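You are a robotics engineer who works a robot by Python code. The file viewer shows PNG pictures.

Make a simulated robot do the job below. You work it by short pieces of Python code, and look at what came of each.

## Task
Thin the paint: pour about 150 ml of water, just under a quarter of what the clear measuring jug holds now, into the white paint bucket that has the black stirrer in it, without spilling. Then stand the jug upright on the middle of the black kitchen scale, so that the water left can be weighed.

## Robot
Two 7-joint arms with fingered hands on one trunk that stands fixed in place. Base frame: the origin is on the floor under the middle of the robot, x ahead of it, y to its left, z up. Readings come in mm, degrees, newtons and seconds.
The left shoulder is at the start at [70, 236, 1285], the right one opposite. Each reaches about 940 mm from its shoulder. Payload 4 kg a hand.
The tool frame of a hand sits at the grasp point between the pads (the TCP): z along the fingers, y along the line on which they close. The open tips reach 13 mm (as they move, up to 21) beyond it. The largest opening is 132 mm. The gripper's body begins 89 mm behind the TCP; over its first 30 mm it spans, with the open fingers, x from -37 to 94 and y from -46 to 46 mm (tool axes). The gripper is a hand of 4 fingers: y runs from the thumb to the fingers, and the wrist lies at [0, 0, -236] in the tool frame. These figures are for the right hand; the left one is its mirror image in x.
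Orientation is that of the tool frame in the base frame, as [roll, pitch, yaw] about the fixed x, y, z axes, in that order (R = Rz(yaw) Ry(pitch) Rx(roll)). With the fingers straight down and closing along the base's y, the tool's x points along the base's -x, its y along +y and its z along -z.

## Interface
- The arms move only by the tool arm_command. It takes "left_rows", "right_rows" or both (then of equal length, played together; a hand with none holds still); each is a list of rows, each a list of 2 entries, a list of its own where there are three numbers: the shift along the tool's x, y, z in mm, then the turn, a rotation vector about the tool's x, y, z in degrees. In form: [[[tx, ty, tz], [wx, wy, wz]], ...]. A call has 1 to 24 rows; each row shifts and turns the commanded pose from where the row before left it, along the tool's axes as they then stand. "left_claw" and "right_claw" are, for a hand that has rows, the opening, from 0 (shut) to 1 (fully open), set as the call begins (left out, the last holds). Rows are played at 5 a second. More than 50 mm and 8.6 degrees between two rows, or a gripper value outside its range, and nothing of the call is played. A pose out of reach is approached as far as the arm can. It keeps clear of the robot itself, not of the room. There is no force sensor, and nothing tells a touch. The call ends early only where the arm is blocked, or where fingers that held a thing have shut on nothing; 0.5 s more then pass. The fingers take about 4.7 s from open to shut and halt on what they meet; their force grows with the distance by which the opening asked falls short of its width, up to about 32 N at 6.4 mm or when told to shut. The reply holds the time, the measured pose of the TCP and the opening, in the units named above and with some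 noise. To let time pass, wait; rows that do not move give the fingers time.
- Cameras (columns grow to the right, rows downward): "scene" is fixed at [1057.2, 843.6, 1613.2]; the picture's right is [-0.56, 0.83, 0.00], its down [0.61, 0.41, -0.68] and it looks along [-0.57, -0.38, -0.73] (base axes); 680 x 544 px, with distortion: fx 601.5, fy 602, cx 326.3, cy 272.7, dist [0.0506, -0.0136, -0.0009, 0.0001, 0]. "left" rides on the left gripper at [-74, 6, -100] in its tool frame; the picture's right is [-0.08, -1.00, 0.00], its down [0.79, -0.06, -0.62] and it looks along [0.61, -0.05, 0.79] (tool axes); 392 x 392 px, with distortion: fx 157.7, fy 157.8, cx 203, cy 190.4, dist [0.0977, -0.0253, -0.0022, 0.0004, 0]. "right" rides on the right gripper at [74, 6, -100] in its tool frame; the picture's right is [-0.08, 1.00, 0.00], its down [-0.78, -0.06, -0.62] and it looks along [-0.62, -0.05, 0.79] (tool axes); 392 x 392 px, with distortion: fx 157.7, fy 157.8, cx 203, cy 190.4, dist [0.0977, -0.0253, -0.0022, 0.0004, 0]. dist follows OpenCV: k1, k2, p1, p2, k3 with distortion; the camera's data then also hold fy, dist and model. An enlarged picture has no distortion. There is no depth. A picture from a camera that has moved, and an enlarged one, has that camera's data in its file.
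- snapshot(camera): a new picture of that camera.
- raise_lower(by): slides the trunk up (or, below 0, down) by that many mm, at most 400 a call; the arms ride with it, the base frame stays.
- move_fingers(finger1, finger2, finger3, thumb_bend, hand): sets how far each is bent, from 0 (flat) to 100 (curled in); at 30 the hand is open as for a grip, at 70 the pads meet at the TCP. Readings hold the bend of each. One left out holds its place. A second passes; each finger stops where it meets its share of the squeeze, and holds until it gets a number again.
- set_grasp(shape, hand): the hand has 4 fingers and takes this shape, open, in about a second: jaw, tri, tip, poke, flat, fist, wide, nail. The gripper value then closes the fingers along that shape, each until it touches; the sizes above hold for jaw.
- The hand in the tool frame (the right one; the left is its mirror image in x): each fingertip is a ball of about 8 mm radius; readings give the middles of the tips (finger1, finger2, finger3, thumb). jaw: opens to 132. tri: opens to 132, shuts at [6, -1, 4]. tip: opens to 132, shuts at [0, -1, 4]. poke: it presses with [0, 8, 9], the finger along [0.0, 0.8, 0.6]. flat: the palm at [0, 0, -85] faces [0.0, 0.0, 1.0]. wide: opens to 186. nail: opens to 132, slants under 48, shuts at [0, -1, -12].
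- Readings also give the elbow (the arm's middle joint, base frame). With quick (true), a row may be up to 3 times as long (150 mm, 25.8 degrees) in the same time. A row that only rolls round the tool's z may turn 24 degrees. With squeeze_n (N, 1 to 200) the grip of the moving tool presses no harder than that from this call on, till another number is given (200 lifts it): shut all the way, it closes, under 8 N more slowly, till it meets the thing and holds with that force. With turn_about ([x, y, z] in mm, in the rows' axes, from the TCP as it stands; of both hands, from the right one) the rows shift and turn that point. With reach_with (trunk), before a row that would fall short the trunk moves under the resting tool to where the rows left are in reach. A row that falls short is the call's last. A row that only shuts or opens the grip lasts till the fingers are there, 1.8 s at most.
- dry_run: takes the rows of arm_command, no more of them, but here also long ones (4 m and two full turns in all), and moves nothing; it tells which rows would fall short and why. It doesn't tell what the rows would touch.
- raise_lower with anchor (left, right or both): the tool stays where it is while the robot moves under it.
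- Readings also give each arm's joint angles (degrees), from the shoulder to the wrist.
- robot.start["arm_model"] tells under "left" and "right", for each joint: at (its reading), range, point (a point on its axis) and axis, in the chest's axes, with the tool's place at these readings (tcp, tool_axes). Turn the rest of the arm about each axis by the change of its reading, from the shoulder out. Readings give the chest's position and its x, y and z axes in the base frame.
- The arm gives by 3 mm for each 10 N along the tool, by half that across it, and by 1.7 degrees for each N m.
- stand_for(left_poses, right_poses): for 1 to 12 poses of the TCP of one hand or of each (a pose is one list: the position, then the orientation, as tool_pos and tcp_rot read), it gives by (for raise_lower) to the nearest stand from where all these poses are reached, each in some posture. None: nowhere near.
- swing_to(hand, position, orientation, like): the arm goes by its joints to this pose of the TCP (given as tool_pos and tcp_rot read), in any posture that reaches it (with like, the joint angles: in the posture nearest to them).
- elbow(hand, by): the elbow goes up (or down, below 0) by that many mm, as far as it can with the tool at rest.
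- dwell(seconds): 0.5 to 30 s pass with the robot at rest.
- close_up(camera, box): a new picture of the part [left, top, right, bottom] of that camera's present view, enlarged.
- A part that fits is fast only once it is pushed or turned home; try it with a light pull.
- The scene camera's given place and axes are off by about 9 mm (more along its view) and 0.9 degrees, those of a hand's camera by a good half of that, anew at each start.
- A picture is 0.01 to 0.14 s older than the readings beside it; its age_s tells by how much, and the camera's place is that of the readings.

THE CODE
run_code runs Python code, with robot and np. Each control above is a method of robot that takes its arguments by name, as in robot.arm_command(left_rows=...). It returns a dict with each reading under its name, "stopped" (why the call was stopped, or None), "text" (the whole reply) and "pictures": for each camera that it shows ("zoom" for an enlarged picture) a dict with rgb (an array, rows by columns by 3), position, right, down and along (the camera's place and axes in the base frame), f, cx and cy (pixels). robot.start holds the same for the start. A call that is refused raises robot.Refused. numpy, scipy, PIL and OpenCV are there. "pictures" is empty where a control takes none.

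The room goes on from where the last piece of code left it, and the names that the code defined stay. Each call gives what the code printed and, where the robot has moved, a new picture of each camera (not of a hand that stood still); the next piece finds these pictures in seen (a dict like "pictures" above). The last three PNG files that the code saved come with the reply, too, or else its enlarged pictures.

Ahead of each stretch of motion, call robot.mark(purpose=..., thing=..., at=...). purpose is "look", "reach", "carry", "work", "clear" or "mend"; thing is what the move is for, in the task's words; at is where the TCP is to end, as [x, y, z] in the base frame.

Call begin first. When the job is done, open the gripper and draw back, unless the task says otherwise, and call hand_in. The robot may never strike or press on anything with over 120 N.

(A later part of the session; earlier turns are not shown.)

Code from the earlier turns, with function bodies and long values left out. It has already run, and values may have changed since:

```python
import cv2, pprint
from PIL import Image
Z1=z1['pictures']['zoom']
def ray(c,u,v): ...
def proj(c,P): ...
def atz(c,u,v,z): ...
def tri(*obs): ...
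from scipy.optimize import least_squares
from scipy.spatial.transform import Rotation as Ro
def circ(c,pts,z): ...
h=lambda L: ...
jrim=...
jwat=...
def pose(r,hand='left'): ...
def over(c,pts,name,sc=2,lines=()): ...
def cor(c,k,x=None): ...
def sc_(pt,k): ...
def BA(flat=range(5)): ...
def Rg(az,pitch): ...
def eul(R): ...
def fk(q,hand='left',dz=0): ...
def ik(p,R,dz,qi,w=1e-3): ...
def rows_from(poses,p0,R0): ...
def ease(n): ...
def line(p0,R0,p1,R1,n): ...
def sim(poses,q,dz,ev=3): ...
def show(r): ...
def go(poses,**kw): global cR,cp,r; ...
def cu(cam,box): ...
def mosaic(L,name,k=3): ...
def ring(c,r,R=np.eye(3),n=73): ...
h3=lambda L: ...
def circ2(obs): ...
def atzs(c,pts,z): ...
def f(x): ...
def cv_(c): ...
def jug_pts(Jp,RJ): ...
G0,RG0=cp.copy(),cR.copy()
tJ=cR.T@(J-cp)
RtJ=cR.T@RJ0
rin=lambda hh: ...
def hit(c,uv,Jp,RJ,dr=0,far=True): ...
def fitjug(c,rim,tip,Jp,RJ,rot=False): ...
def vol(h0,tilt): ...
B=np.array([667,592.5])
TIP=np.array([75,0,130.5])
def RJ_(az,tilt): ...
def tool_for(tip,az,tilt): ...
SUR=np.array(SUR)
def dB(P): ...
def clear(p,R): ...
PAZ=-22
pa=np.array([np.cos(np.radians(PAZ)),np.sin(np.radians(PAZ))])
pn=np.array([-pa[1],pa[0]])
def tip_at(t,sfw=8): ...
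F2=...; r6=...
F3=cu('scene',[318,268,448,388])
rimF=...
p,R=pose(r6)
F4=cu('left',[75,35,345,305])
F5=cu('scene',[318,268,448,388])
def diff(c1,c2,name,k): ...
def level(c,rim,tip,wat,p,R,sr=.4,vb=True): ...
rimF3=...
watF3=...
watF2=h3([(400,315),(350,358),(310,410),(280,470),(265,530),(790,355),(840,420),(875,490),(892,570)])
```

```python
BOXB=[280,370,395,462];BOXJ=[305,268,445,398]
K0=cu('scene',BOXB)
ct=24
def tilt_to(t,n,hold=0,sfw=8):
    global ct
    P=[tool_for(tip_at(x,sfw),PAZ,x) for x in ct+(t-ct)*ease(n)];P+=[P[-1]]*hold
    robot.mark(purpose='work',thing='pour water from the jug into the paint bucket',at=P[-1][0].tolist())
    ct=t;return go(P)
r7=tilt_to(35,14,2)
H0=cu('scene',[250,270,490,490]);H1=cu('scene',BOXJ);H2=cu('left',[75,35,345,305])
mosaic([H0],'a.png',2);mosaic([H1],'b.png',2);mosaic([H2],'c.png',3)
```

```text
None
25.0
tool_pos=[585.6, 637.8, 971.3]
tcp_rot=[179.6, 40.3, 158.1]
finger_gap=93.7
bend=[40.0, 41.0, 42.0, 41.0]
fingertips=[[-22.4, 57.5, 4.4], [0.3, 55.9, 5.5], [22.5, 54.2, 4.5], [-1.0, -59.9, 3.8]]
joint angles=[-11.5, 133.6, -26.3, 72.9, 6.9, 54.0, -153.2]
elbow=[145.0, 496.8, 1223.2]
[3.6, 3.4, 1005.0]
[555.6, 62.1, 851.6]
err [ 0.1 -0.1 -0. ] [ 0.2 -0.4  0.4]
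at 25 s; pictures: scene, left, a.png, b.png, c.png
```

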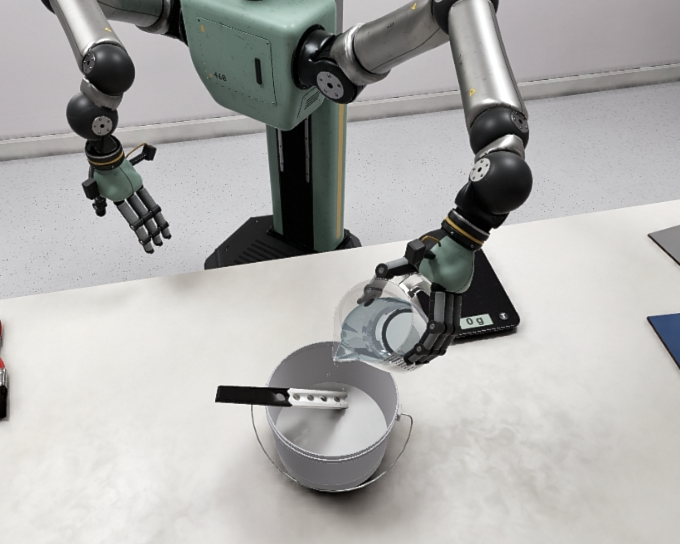

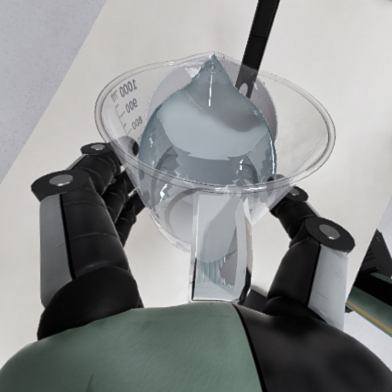

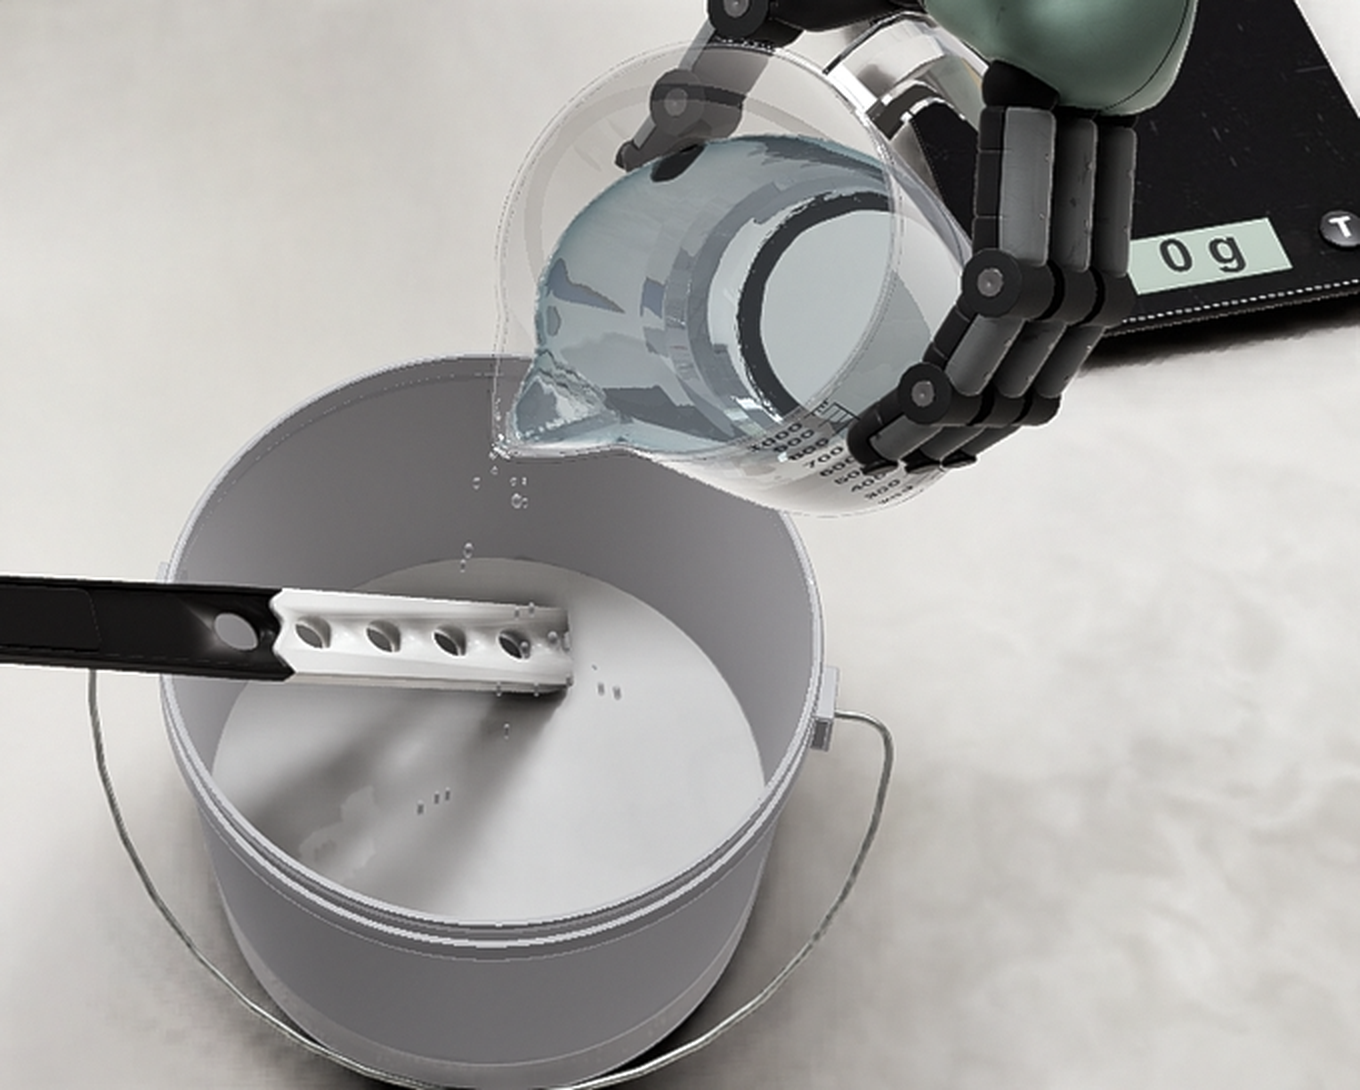

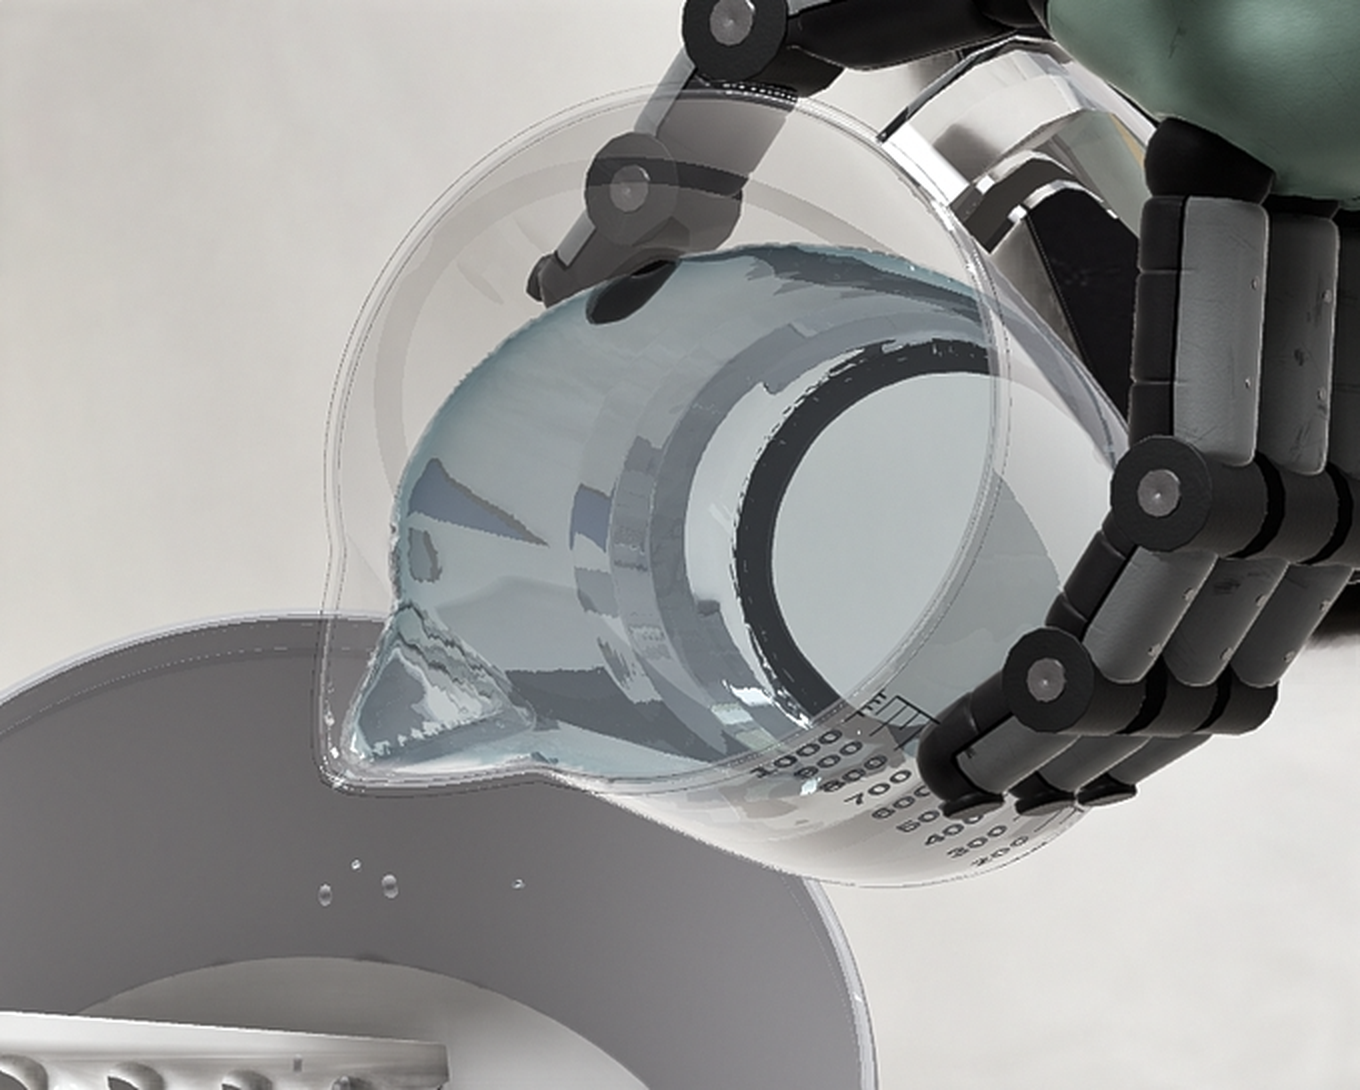

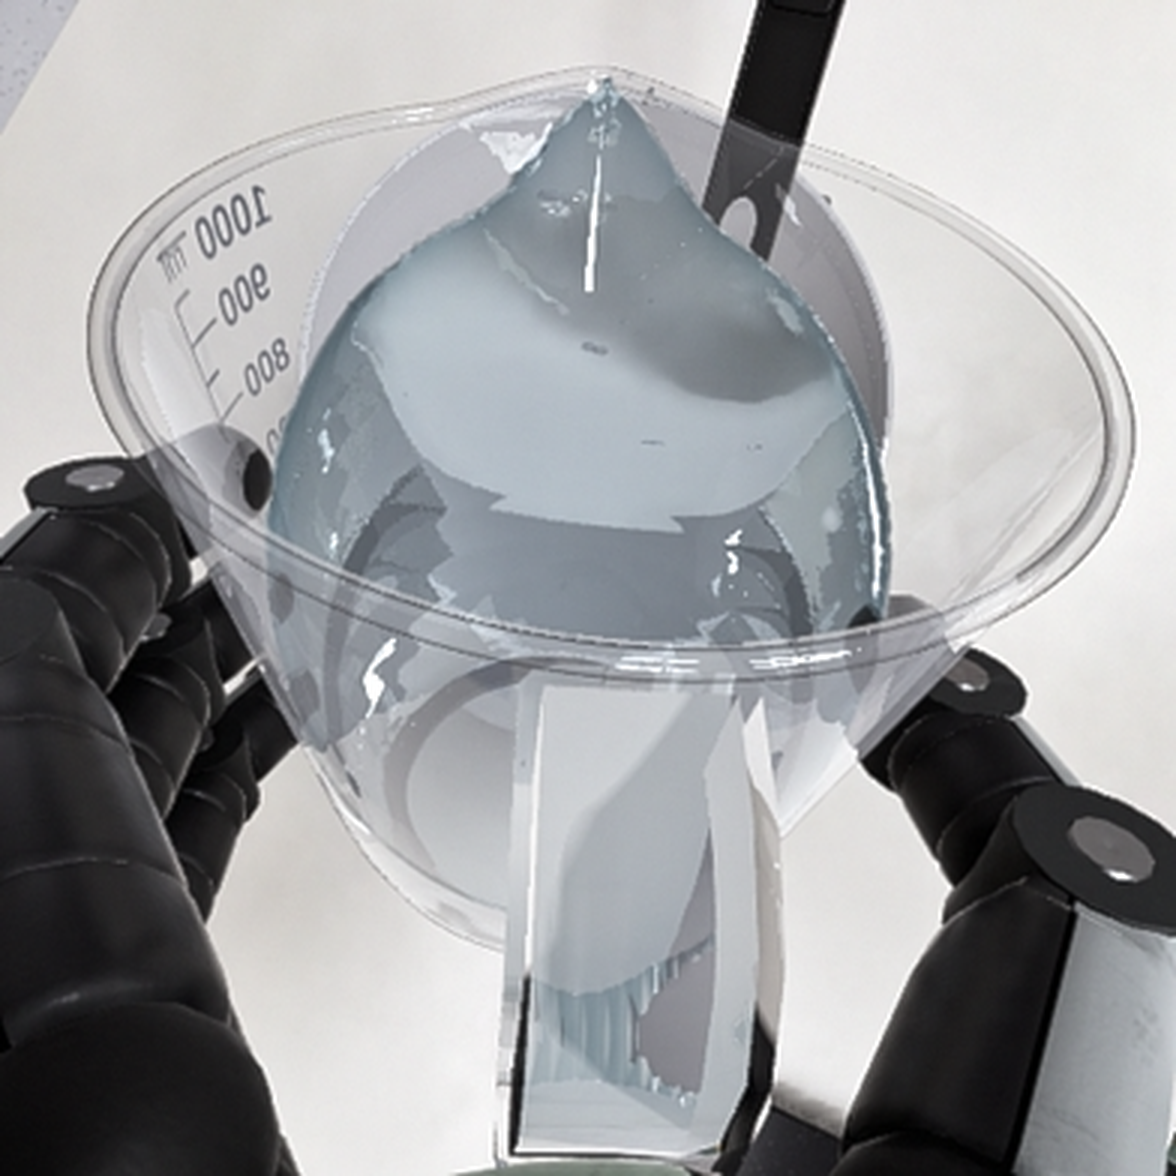

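```python
K1=cu('scene',BOXB);H3=cu('scene',BOXJ);H4=cu('left',[75,35,345,305])
mosaic([K0,K1],'a.png',1)
p,R=pose(r7)
level(cor(H1,'scene'),h([(700,88),(590,105),(480,160),(395,255),(345,365),(331,470),(800,103),(890,150),(960,230),(1000,340),(998,470),(955,585),(880,680),(790,745),(690,778),(600,780)]),sc_((335,780),2),
 h([(780,243),(700,252),(620,274),(540,313),(470,372),(420,440),(860,250),(930,270),(1030,515),(1058,590)]),p,R)
level(cor(H2,'left'),rimF,sc_((598,74),3),h3([(400,255),(350,304),(310,370),(285,430),(268,510),(790,288),(840,358),(875,445),(891,540)]),p,R)
diff(H1,H3,'b.png',2);diff(H2,H4,'c.png',3)
```

```text
fit [  0.   -8.3  -6.5  -3.   -0.5   0.9 974.1  -1.1] cost 42.8 tilt 34.2 h0 86.3 V 625 head 5.6 tip [674.2 598.9 968.5]
 rim [-0.9 -0.8  0.1 -0.1  0.   0.2 -0.5  0.   0.2  0.2  0.1 -0.2 -0.4 -0.1
 -0.  -0.   0.   0. ] 
 wat [ 0.2 -0.1 -0.1  0.1 -0.2 -0.1  0.2  0.2 -8.2  0. ] 
 az [-130. -115. -101.  -85.  -69.  -53. -144. -159.  131.  116.]
fit [  0.1  -2.3  -1.   -0.1  -0.8   1.1 975.3   2. ] cost 12.0 tilt 33.9 h0 82.3 V 589 head 1.8 tip [678.4 600.7 973.6]
 rim [ 0.3  0.  -0.5 -0.2  0.4  0.2 -0.1 -0.1  0.  -0.1 -0.3 -0.1  0.2 -0.
 -0.2  0.2  0. ] 
 wat [-0.2  0.1 -0.1  0.1  0.1 -0.4 -0.   0.4  0.9] 
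 az [ 37.  49.  61.  71.  83. -40. -54. -69. -84.]
at 28 s; pictures: a.png, b.png, c.png
```

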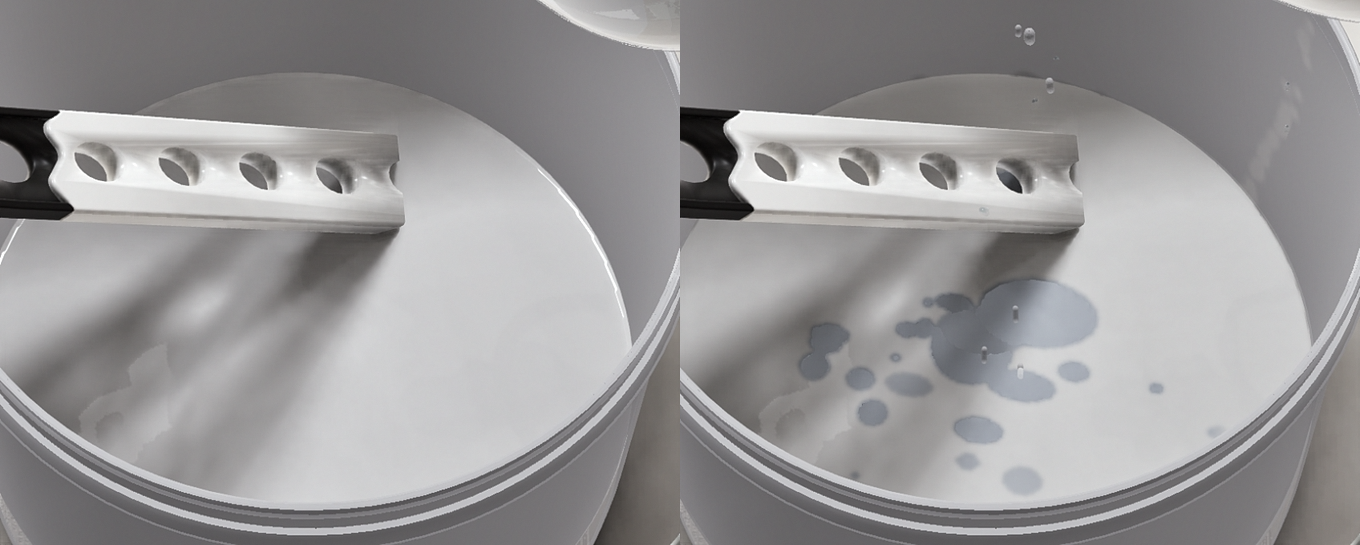

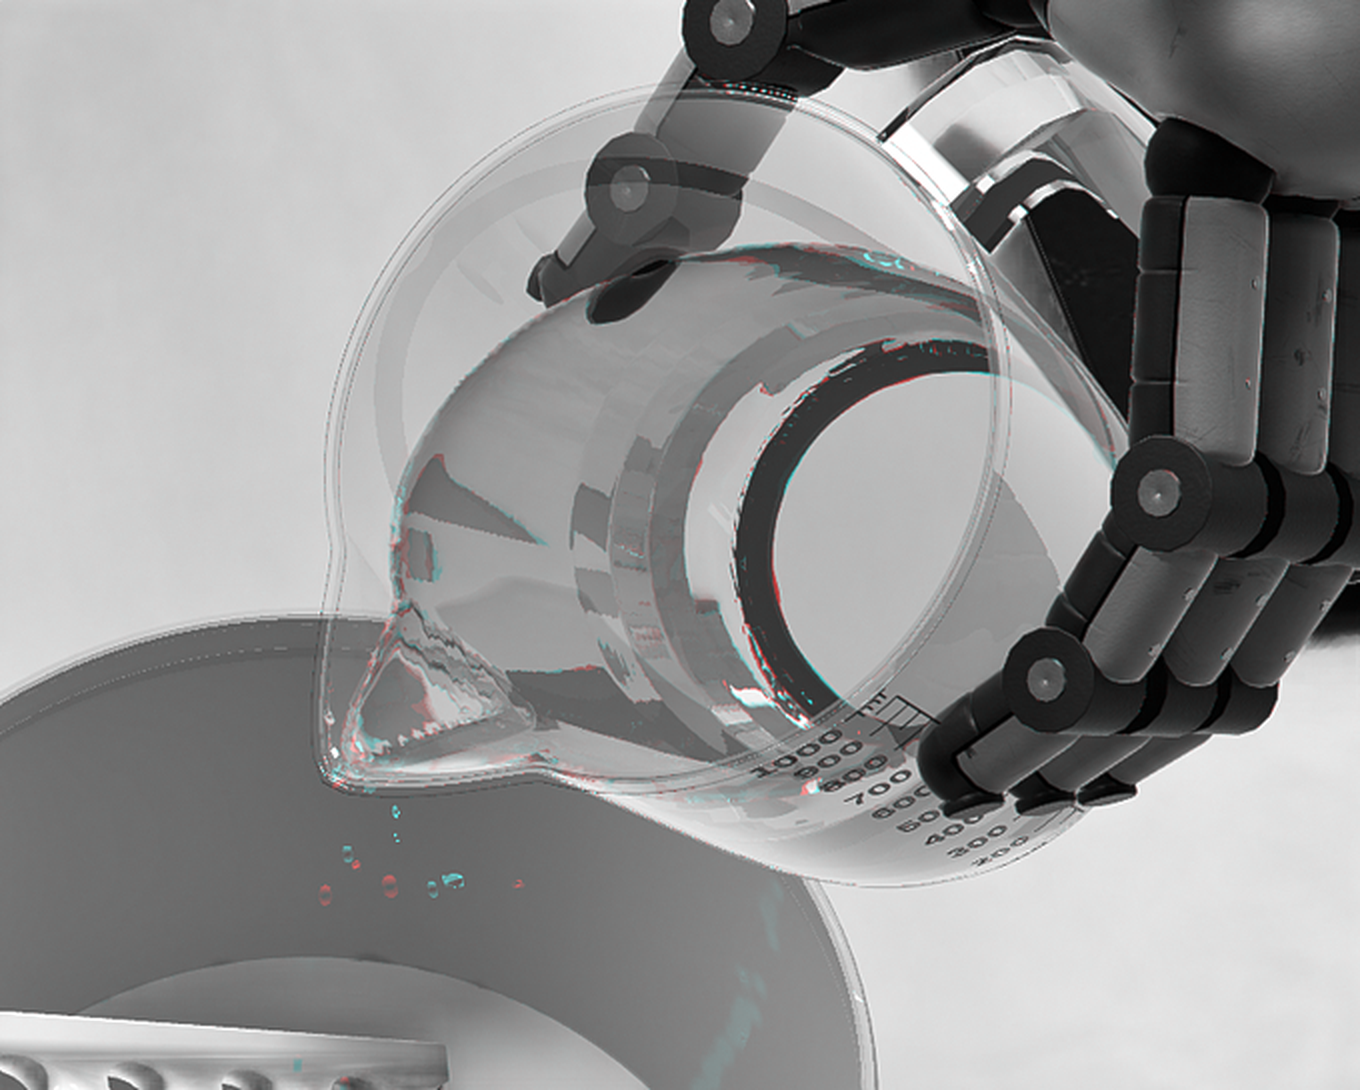

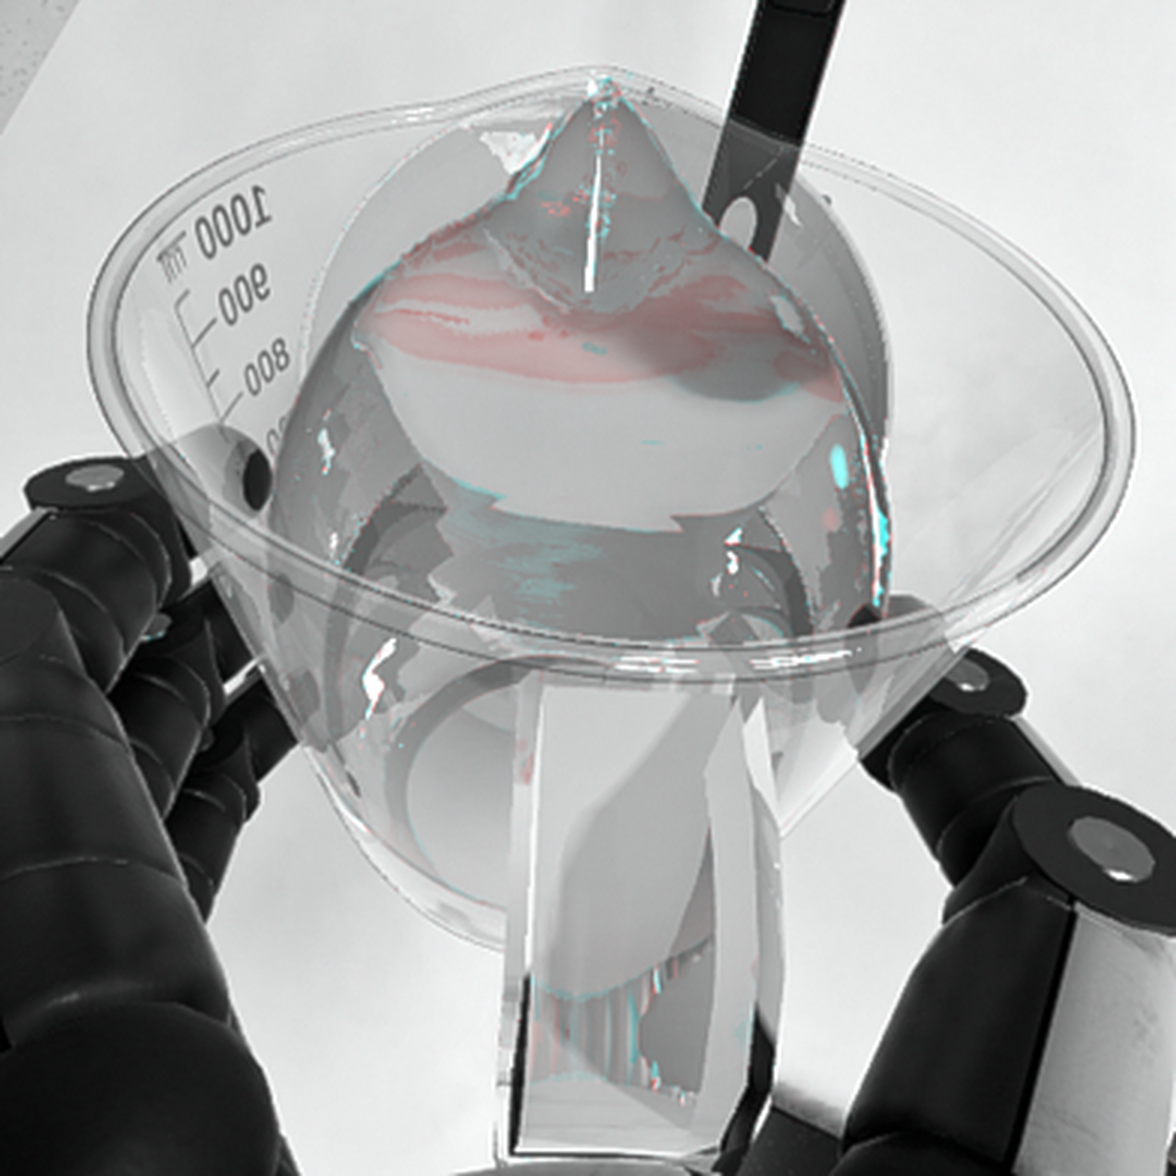

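```python
r8=tilt_to(41,12,2)
I0=cu('scene',[230,280,470,510]);I1=cu('scene',BOXJ);I2=cu('left',[75,35,345,305])
mosaic([I0],'a.png',2);mosaic([I1],'b.png',2);mosaic([I2],'c.png',3)
```

```text
None
31.0
tool_pos=[585.8, 637.4, 971.5]
tcp_rot=[179.5, 34.0, 157.8]
finger_gap=93.7
bend=[40.0, 41.0, 42.0, 41.0]
fingertips=[[-22.4, 57.5, 4.4], [0.3, 55.9, 5.5], [22.5, 54.2, 4.5], [-1.0, -59.9, 3.8]]
joint angles=[-16.0, 137.3, -25.4, 69.9, 5.5, 57.8, -152.2]
elbow=[165.5, 480.9, 1234.4]
[3.7, 3.3, 1005.0]
[555.6, 62.3, 851.5]
err [-0.1 -0.3  0.4] [ 0.4 -0.2  0.1]
at 31 s; pictures: scene, left, a.png, b.png, c.png
```

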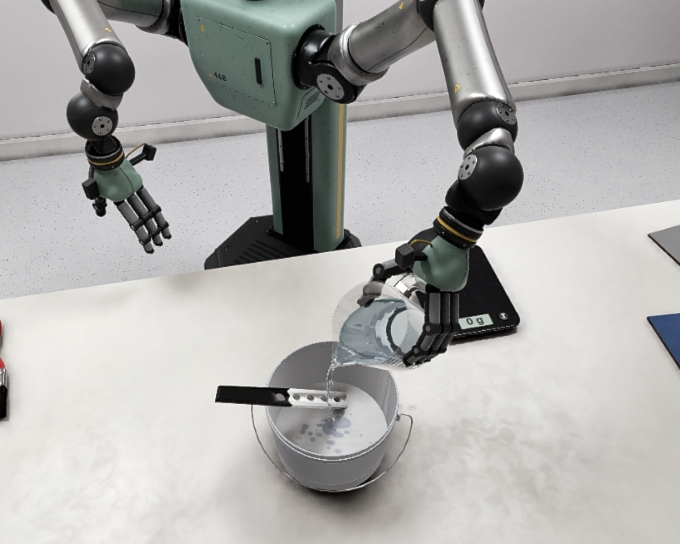

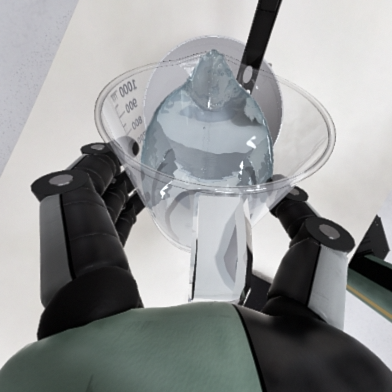

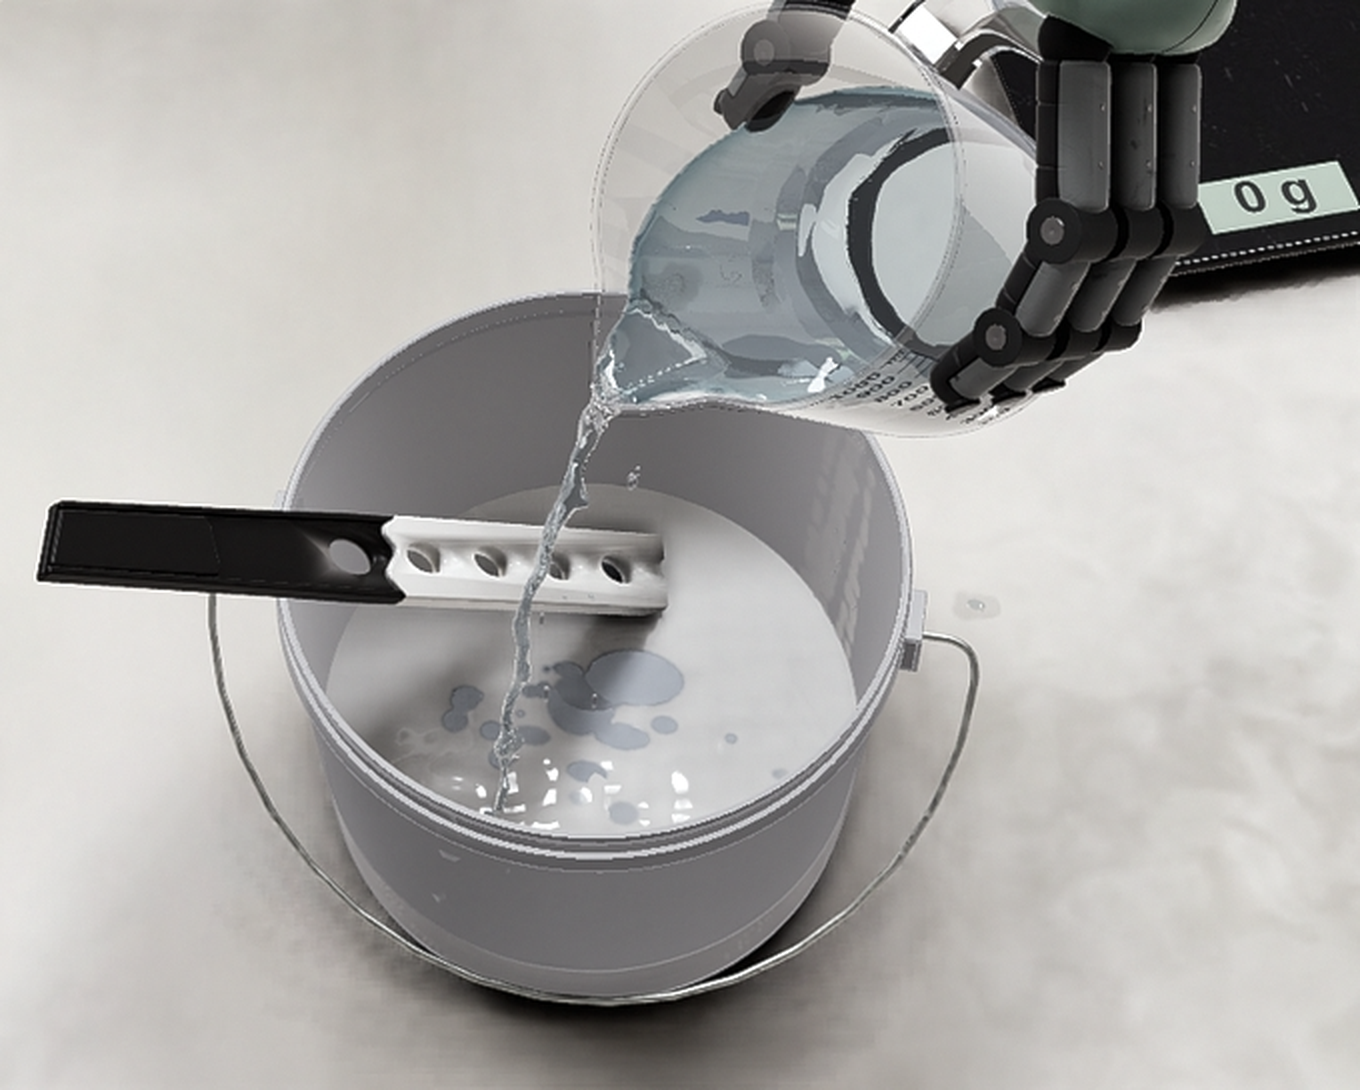

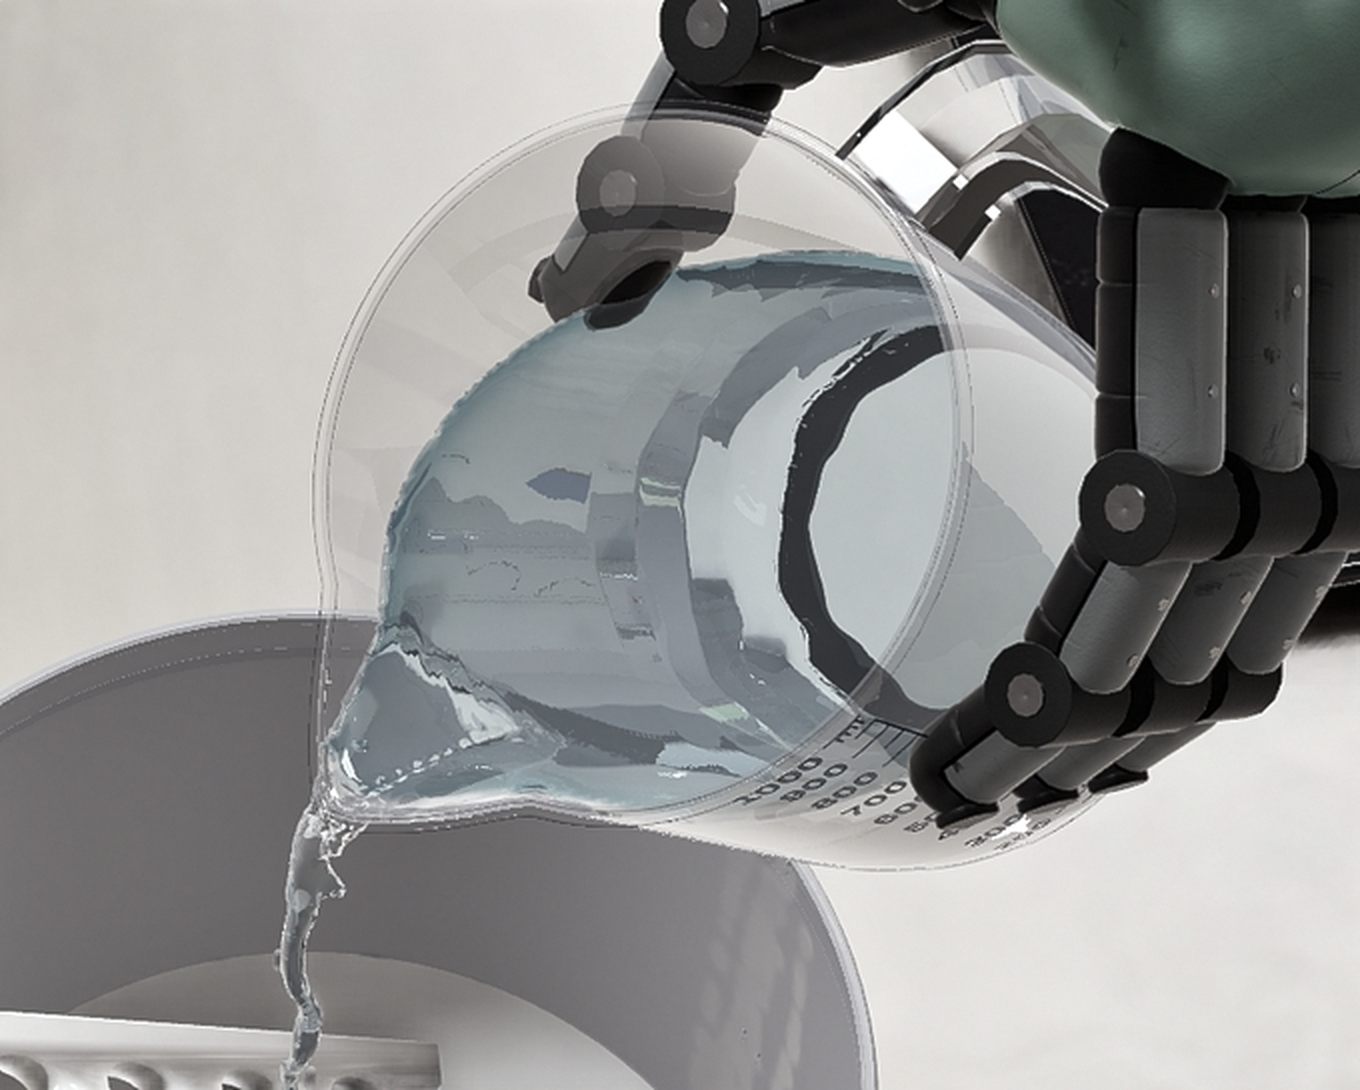

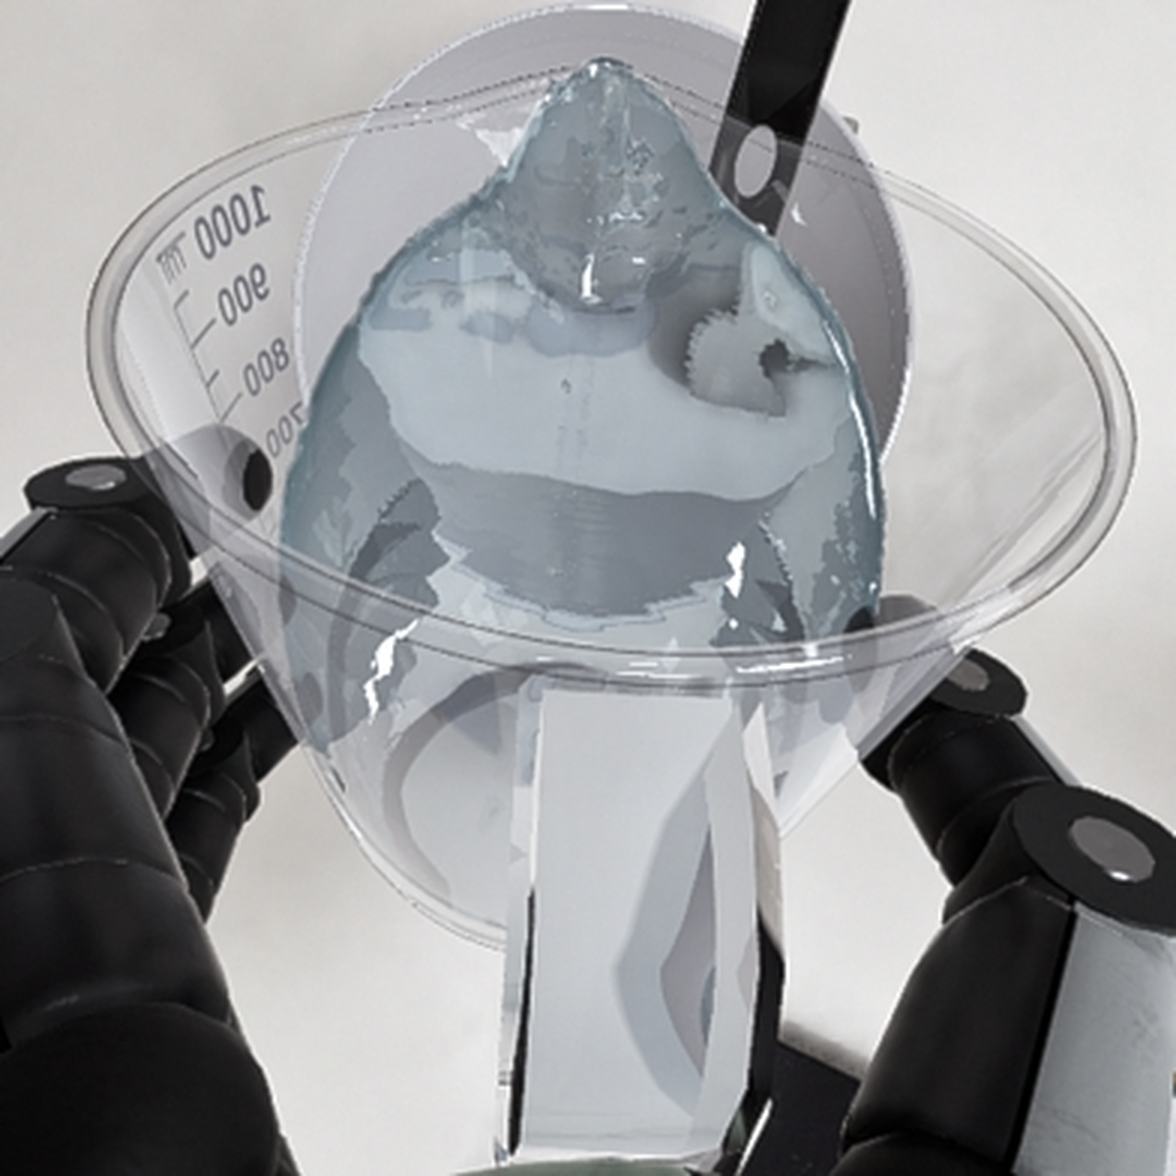

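```python
def tip_at(t,sfw=8,cl=10):
    low=(SUR@RJ_(0,t).T)[:,2].min();zt=(RJ_(0,t)@TIP)[2]
    return np.r_[B+pa*sfw+pn*12,872+cl+zt-low]
P=[tool_for(tip_at(41+2*u,8+19*u,10-3*u),PAZ,41+2*u) for u in ease(8)]
I3=cu('scene',BOXJ);K2=cu('scene',BOXB)
robot.mark(purpose='work',thing='pour water from the jug into the paint bucket',at=P[-1][0].tolist())
r9=go(P);ct=43
M0=cu('scene',[230,280,470,510]);M1=cu('scene',BOXJ);M2=cu('left',[75,35,345,305]);K3=cu('scene',BOXB)
mosaic([M0],'a.png',2);mosaic([M1],'b.png',2);mosaic([M2],'c.png',3)
```

```text
None
35.8
tool_pos=[603.7, 630.2, 968.8]
tcp_rot=[179.7, 32.1, 157.9]
finger_gap=93.7
bend=[40.0, 41.0, 42.0, 41.0]
fingertips=[[-22.4, 57.5, 4.4], [0.3, 55.9, 5.5], [22.5, 54.2, 4.5], [-1.0, -59.9, 3.8]]
joint angles=[-21.0, 138.4, -22.2, 66.6, 5.1, 59.2, -150.4]
elbow=[187.1, 474.8, 1230.2]
[3.9, 3.1, 1005.0]
[555.7, 62.2, 851.5]
err [-0.2 -0.2  1. ] [ 0.2 -0.2  0.1]
at 36 s; pictures: scene, left, a.png, b.png, c.png
```

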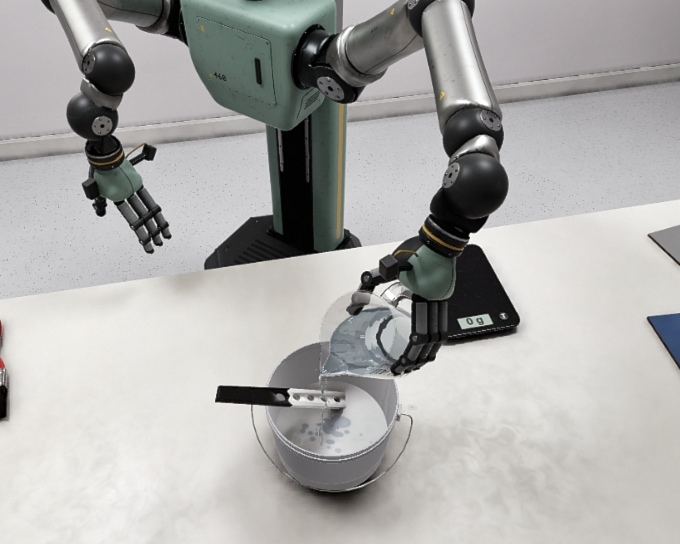

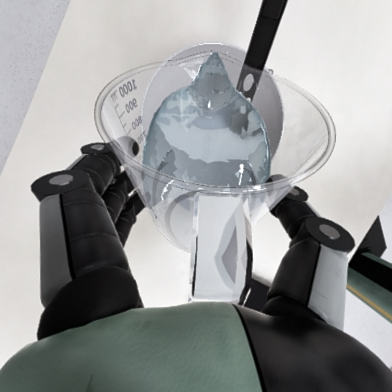

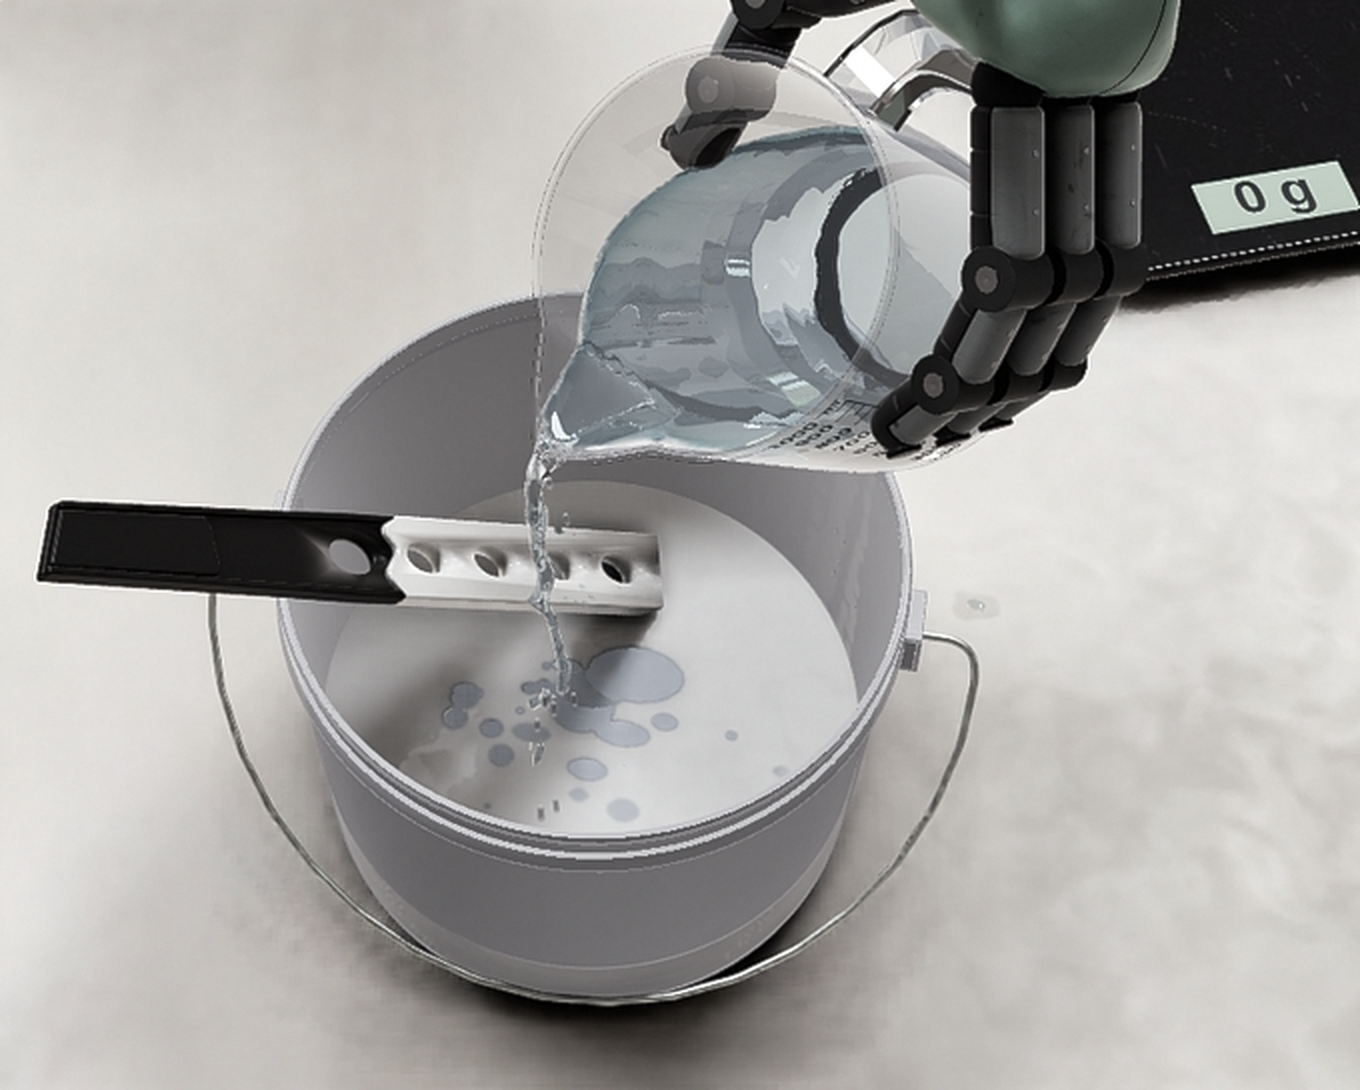

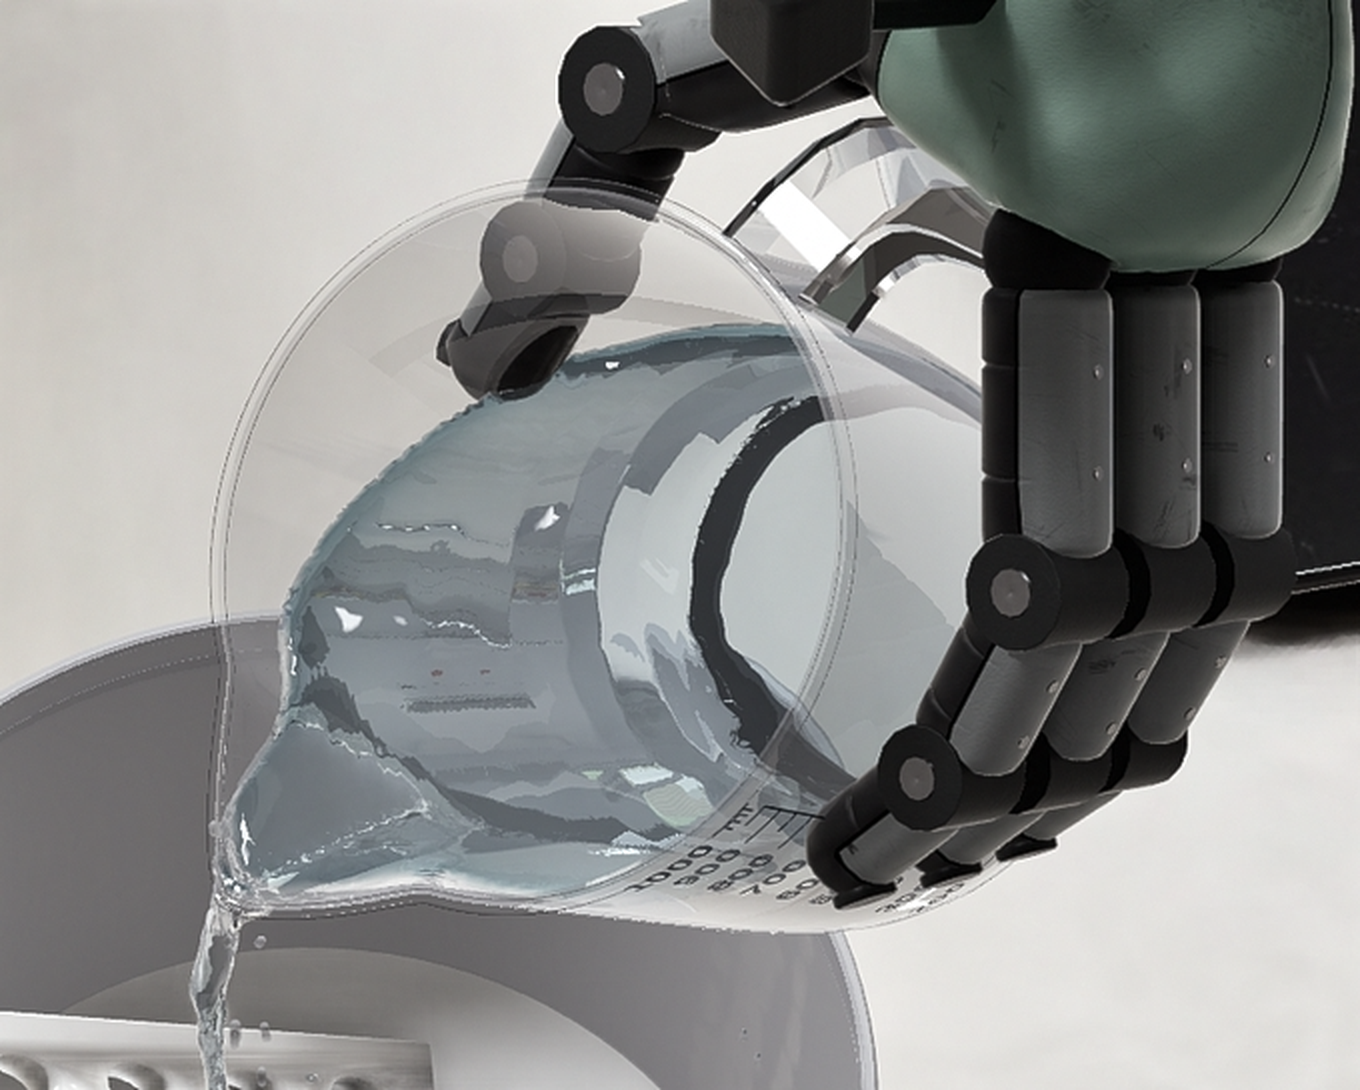

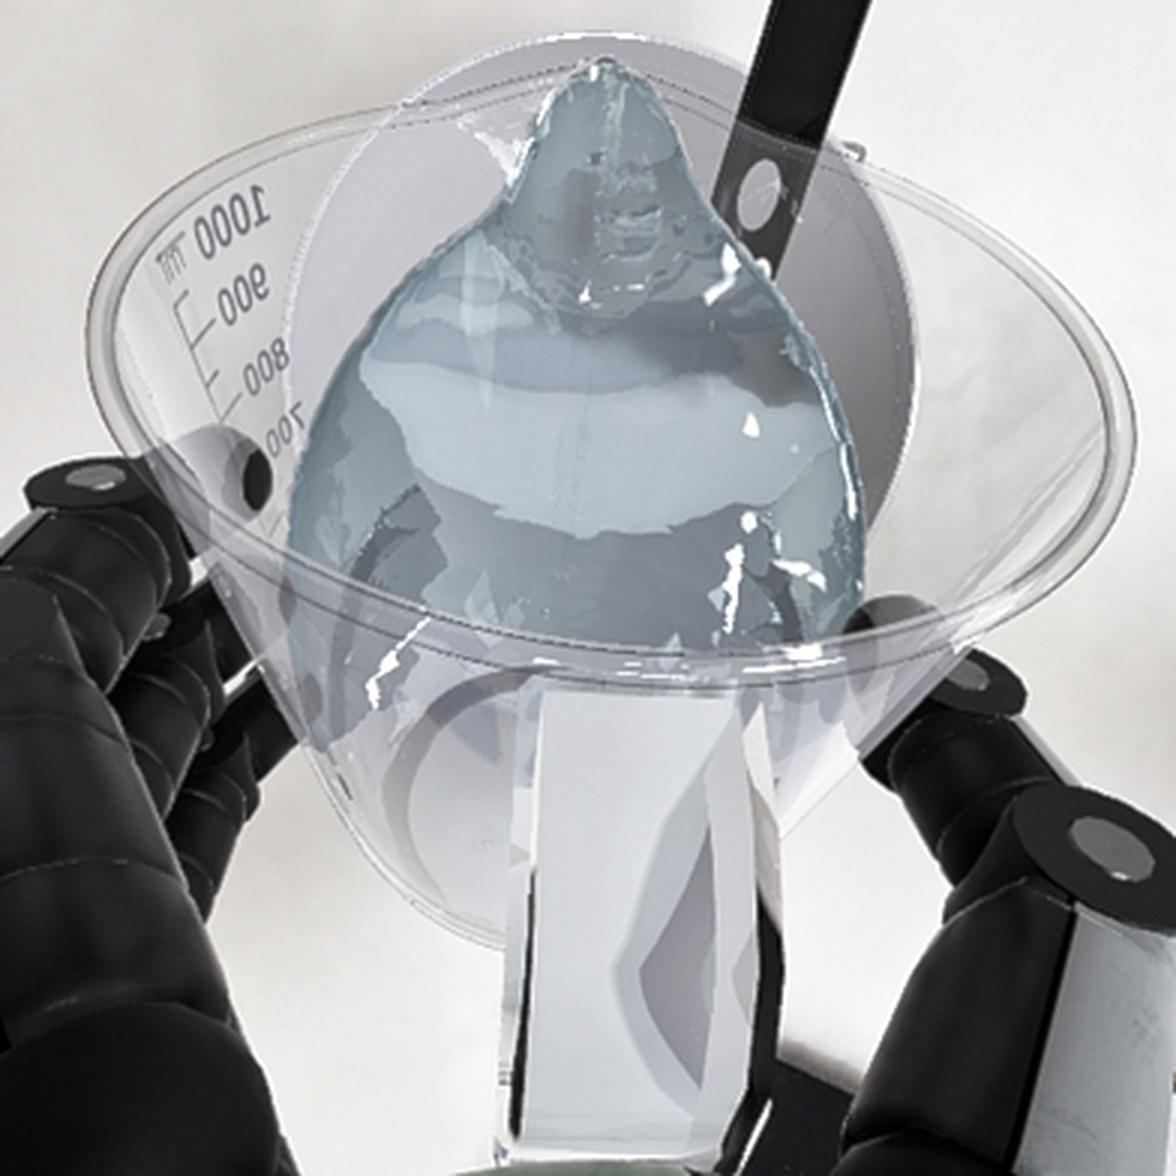

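```python
from scipy.ndimage import map_coordinates,gaussian_filter1d
def paint_z(c,angs=(140,150,160,170,180,190,200,210,220,230)):
    c=cor(c,'scene');g=c['rgb'].astype(float);g=g[...,0]*1.5+g[...,1]-g[...,2]*1.5;out=[]
    zs=np.arange(760,795,.1)
    for a0 in angs:
        pr=0
        for an in np.radians(a0+np.arange(-3,3.1,.5)):
            rr=85.2+(zs-772)*.075
            uv=proj(c,np.c_[B[0]+rr*np.cos(an),B[1]+rr*np.sin(an),zs]);pr=pr+map_coordinates(g,[uv[:,1],uv[:,0]],order=1)
        d=gaussian_filter1d(pr,4,order=1);out.append(zs[np.argmin(d)])
    return np.array(out)
z0=paint_z(K0);print(z0)
for k in(K1,I0,K2,K3):print(paint_z(k)-z0)
p,R=pose(r8)
level(cor(I2,'left'),rimF,sc_((598,74),3),h3([(400,252),(355,320),(315,390),(292,460),(280,530),(790,264),(840,340),(872,430),(886,540)]),p,R,vb=False)
p,R=pose(r9)
level(cor(M2,'left'),rimF,sc_((598,74),3),h3([(400,290),(355,345),(320,410),(298,470),(287,540),(790,300),(828,370),(852,450),(865,540)]),p,R,vb=False)
im=np.vstack([k['rgb'][55:245,250:590] for k in(K0,K1,K3)]);Image.fromarray(im).resize((340*3,570*3),Image.LANCZOS).save('a.png')
```

```text
[774.5 773.5 773.  772.6 772.4 772.3 772.4 772.4 772.6 772.8]
[-0.9 -1.  -0.7 -0.6 -0.6 -0.6 -0.6 -0.5 -0.5 -0.5]
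[ 0.4  0.8  1.   1.   1.1  1.1  1.3  1.4 13.2  1.5]
[1.7 1.8 1.8 1.9 1.9 2.  2.  2.1 2.  2.1]
[2.5 2.6 2.7 2.8 2.8 2.9 2.8 2.9 2.9 3.1]
fit [ -0.1  -3.1   0.4  -0.1  -0.9   1.7 972.6   0.7] cost 27.6 tilt 40.1 h0 78.4 V 564 head 8.4 tip [678.8 599.7 964.2]
fit [  0.9  -2.4  -1.6  -0.2  -0.7   1.6 961.4   1.9] cost 24.5 tilt 42.2 h0 70.3 V 499 head 5.8 tip [696.1 593.5 955.6]
at 36 s; pictures: a.png
```

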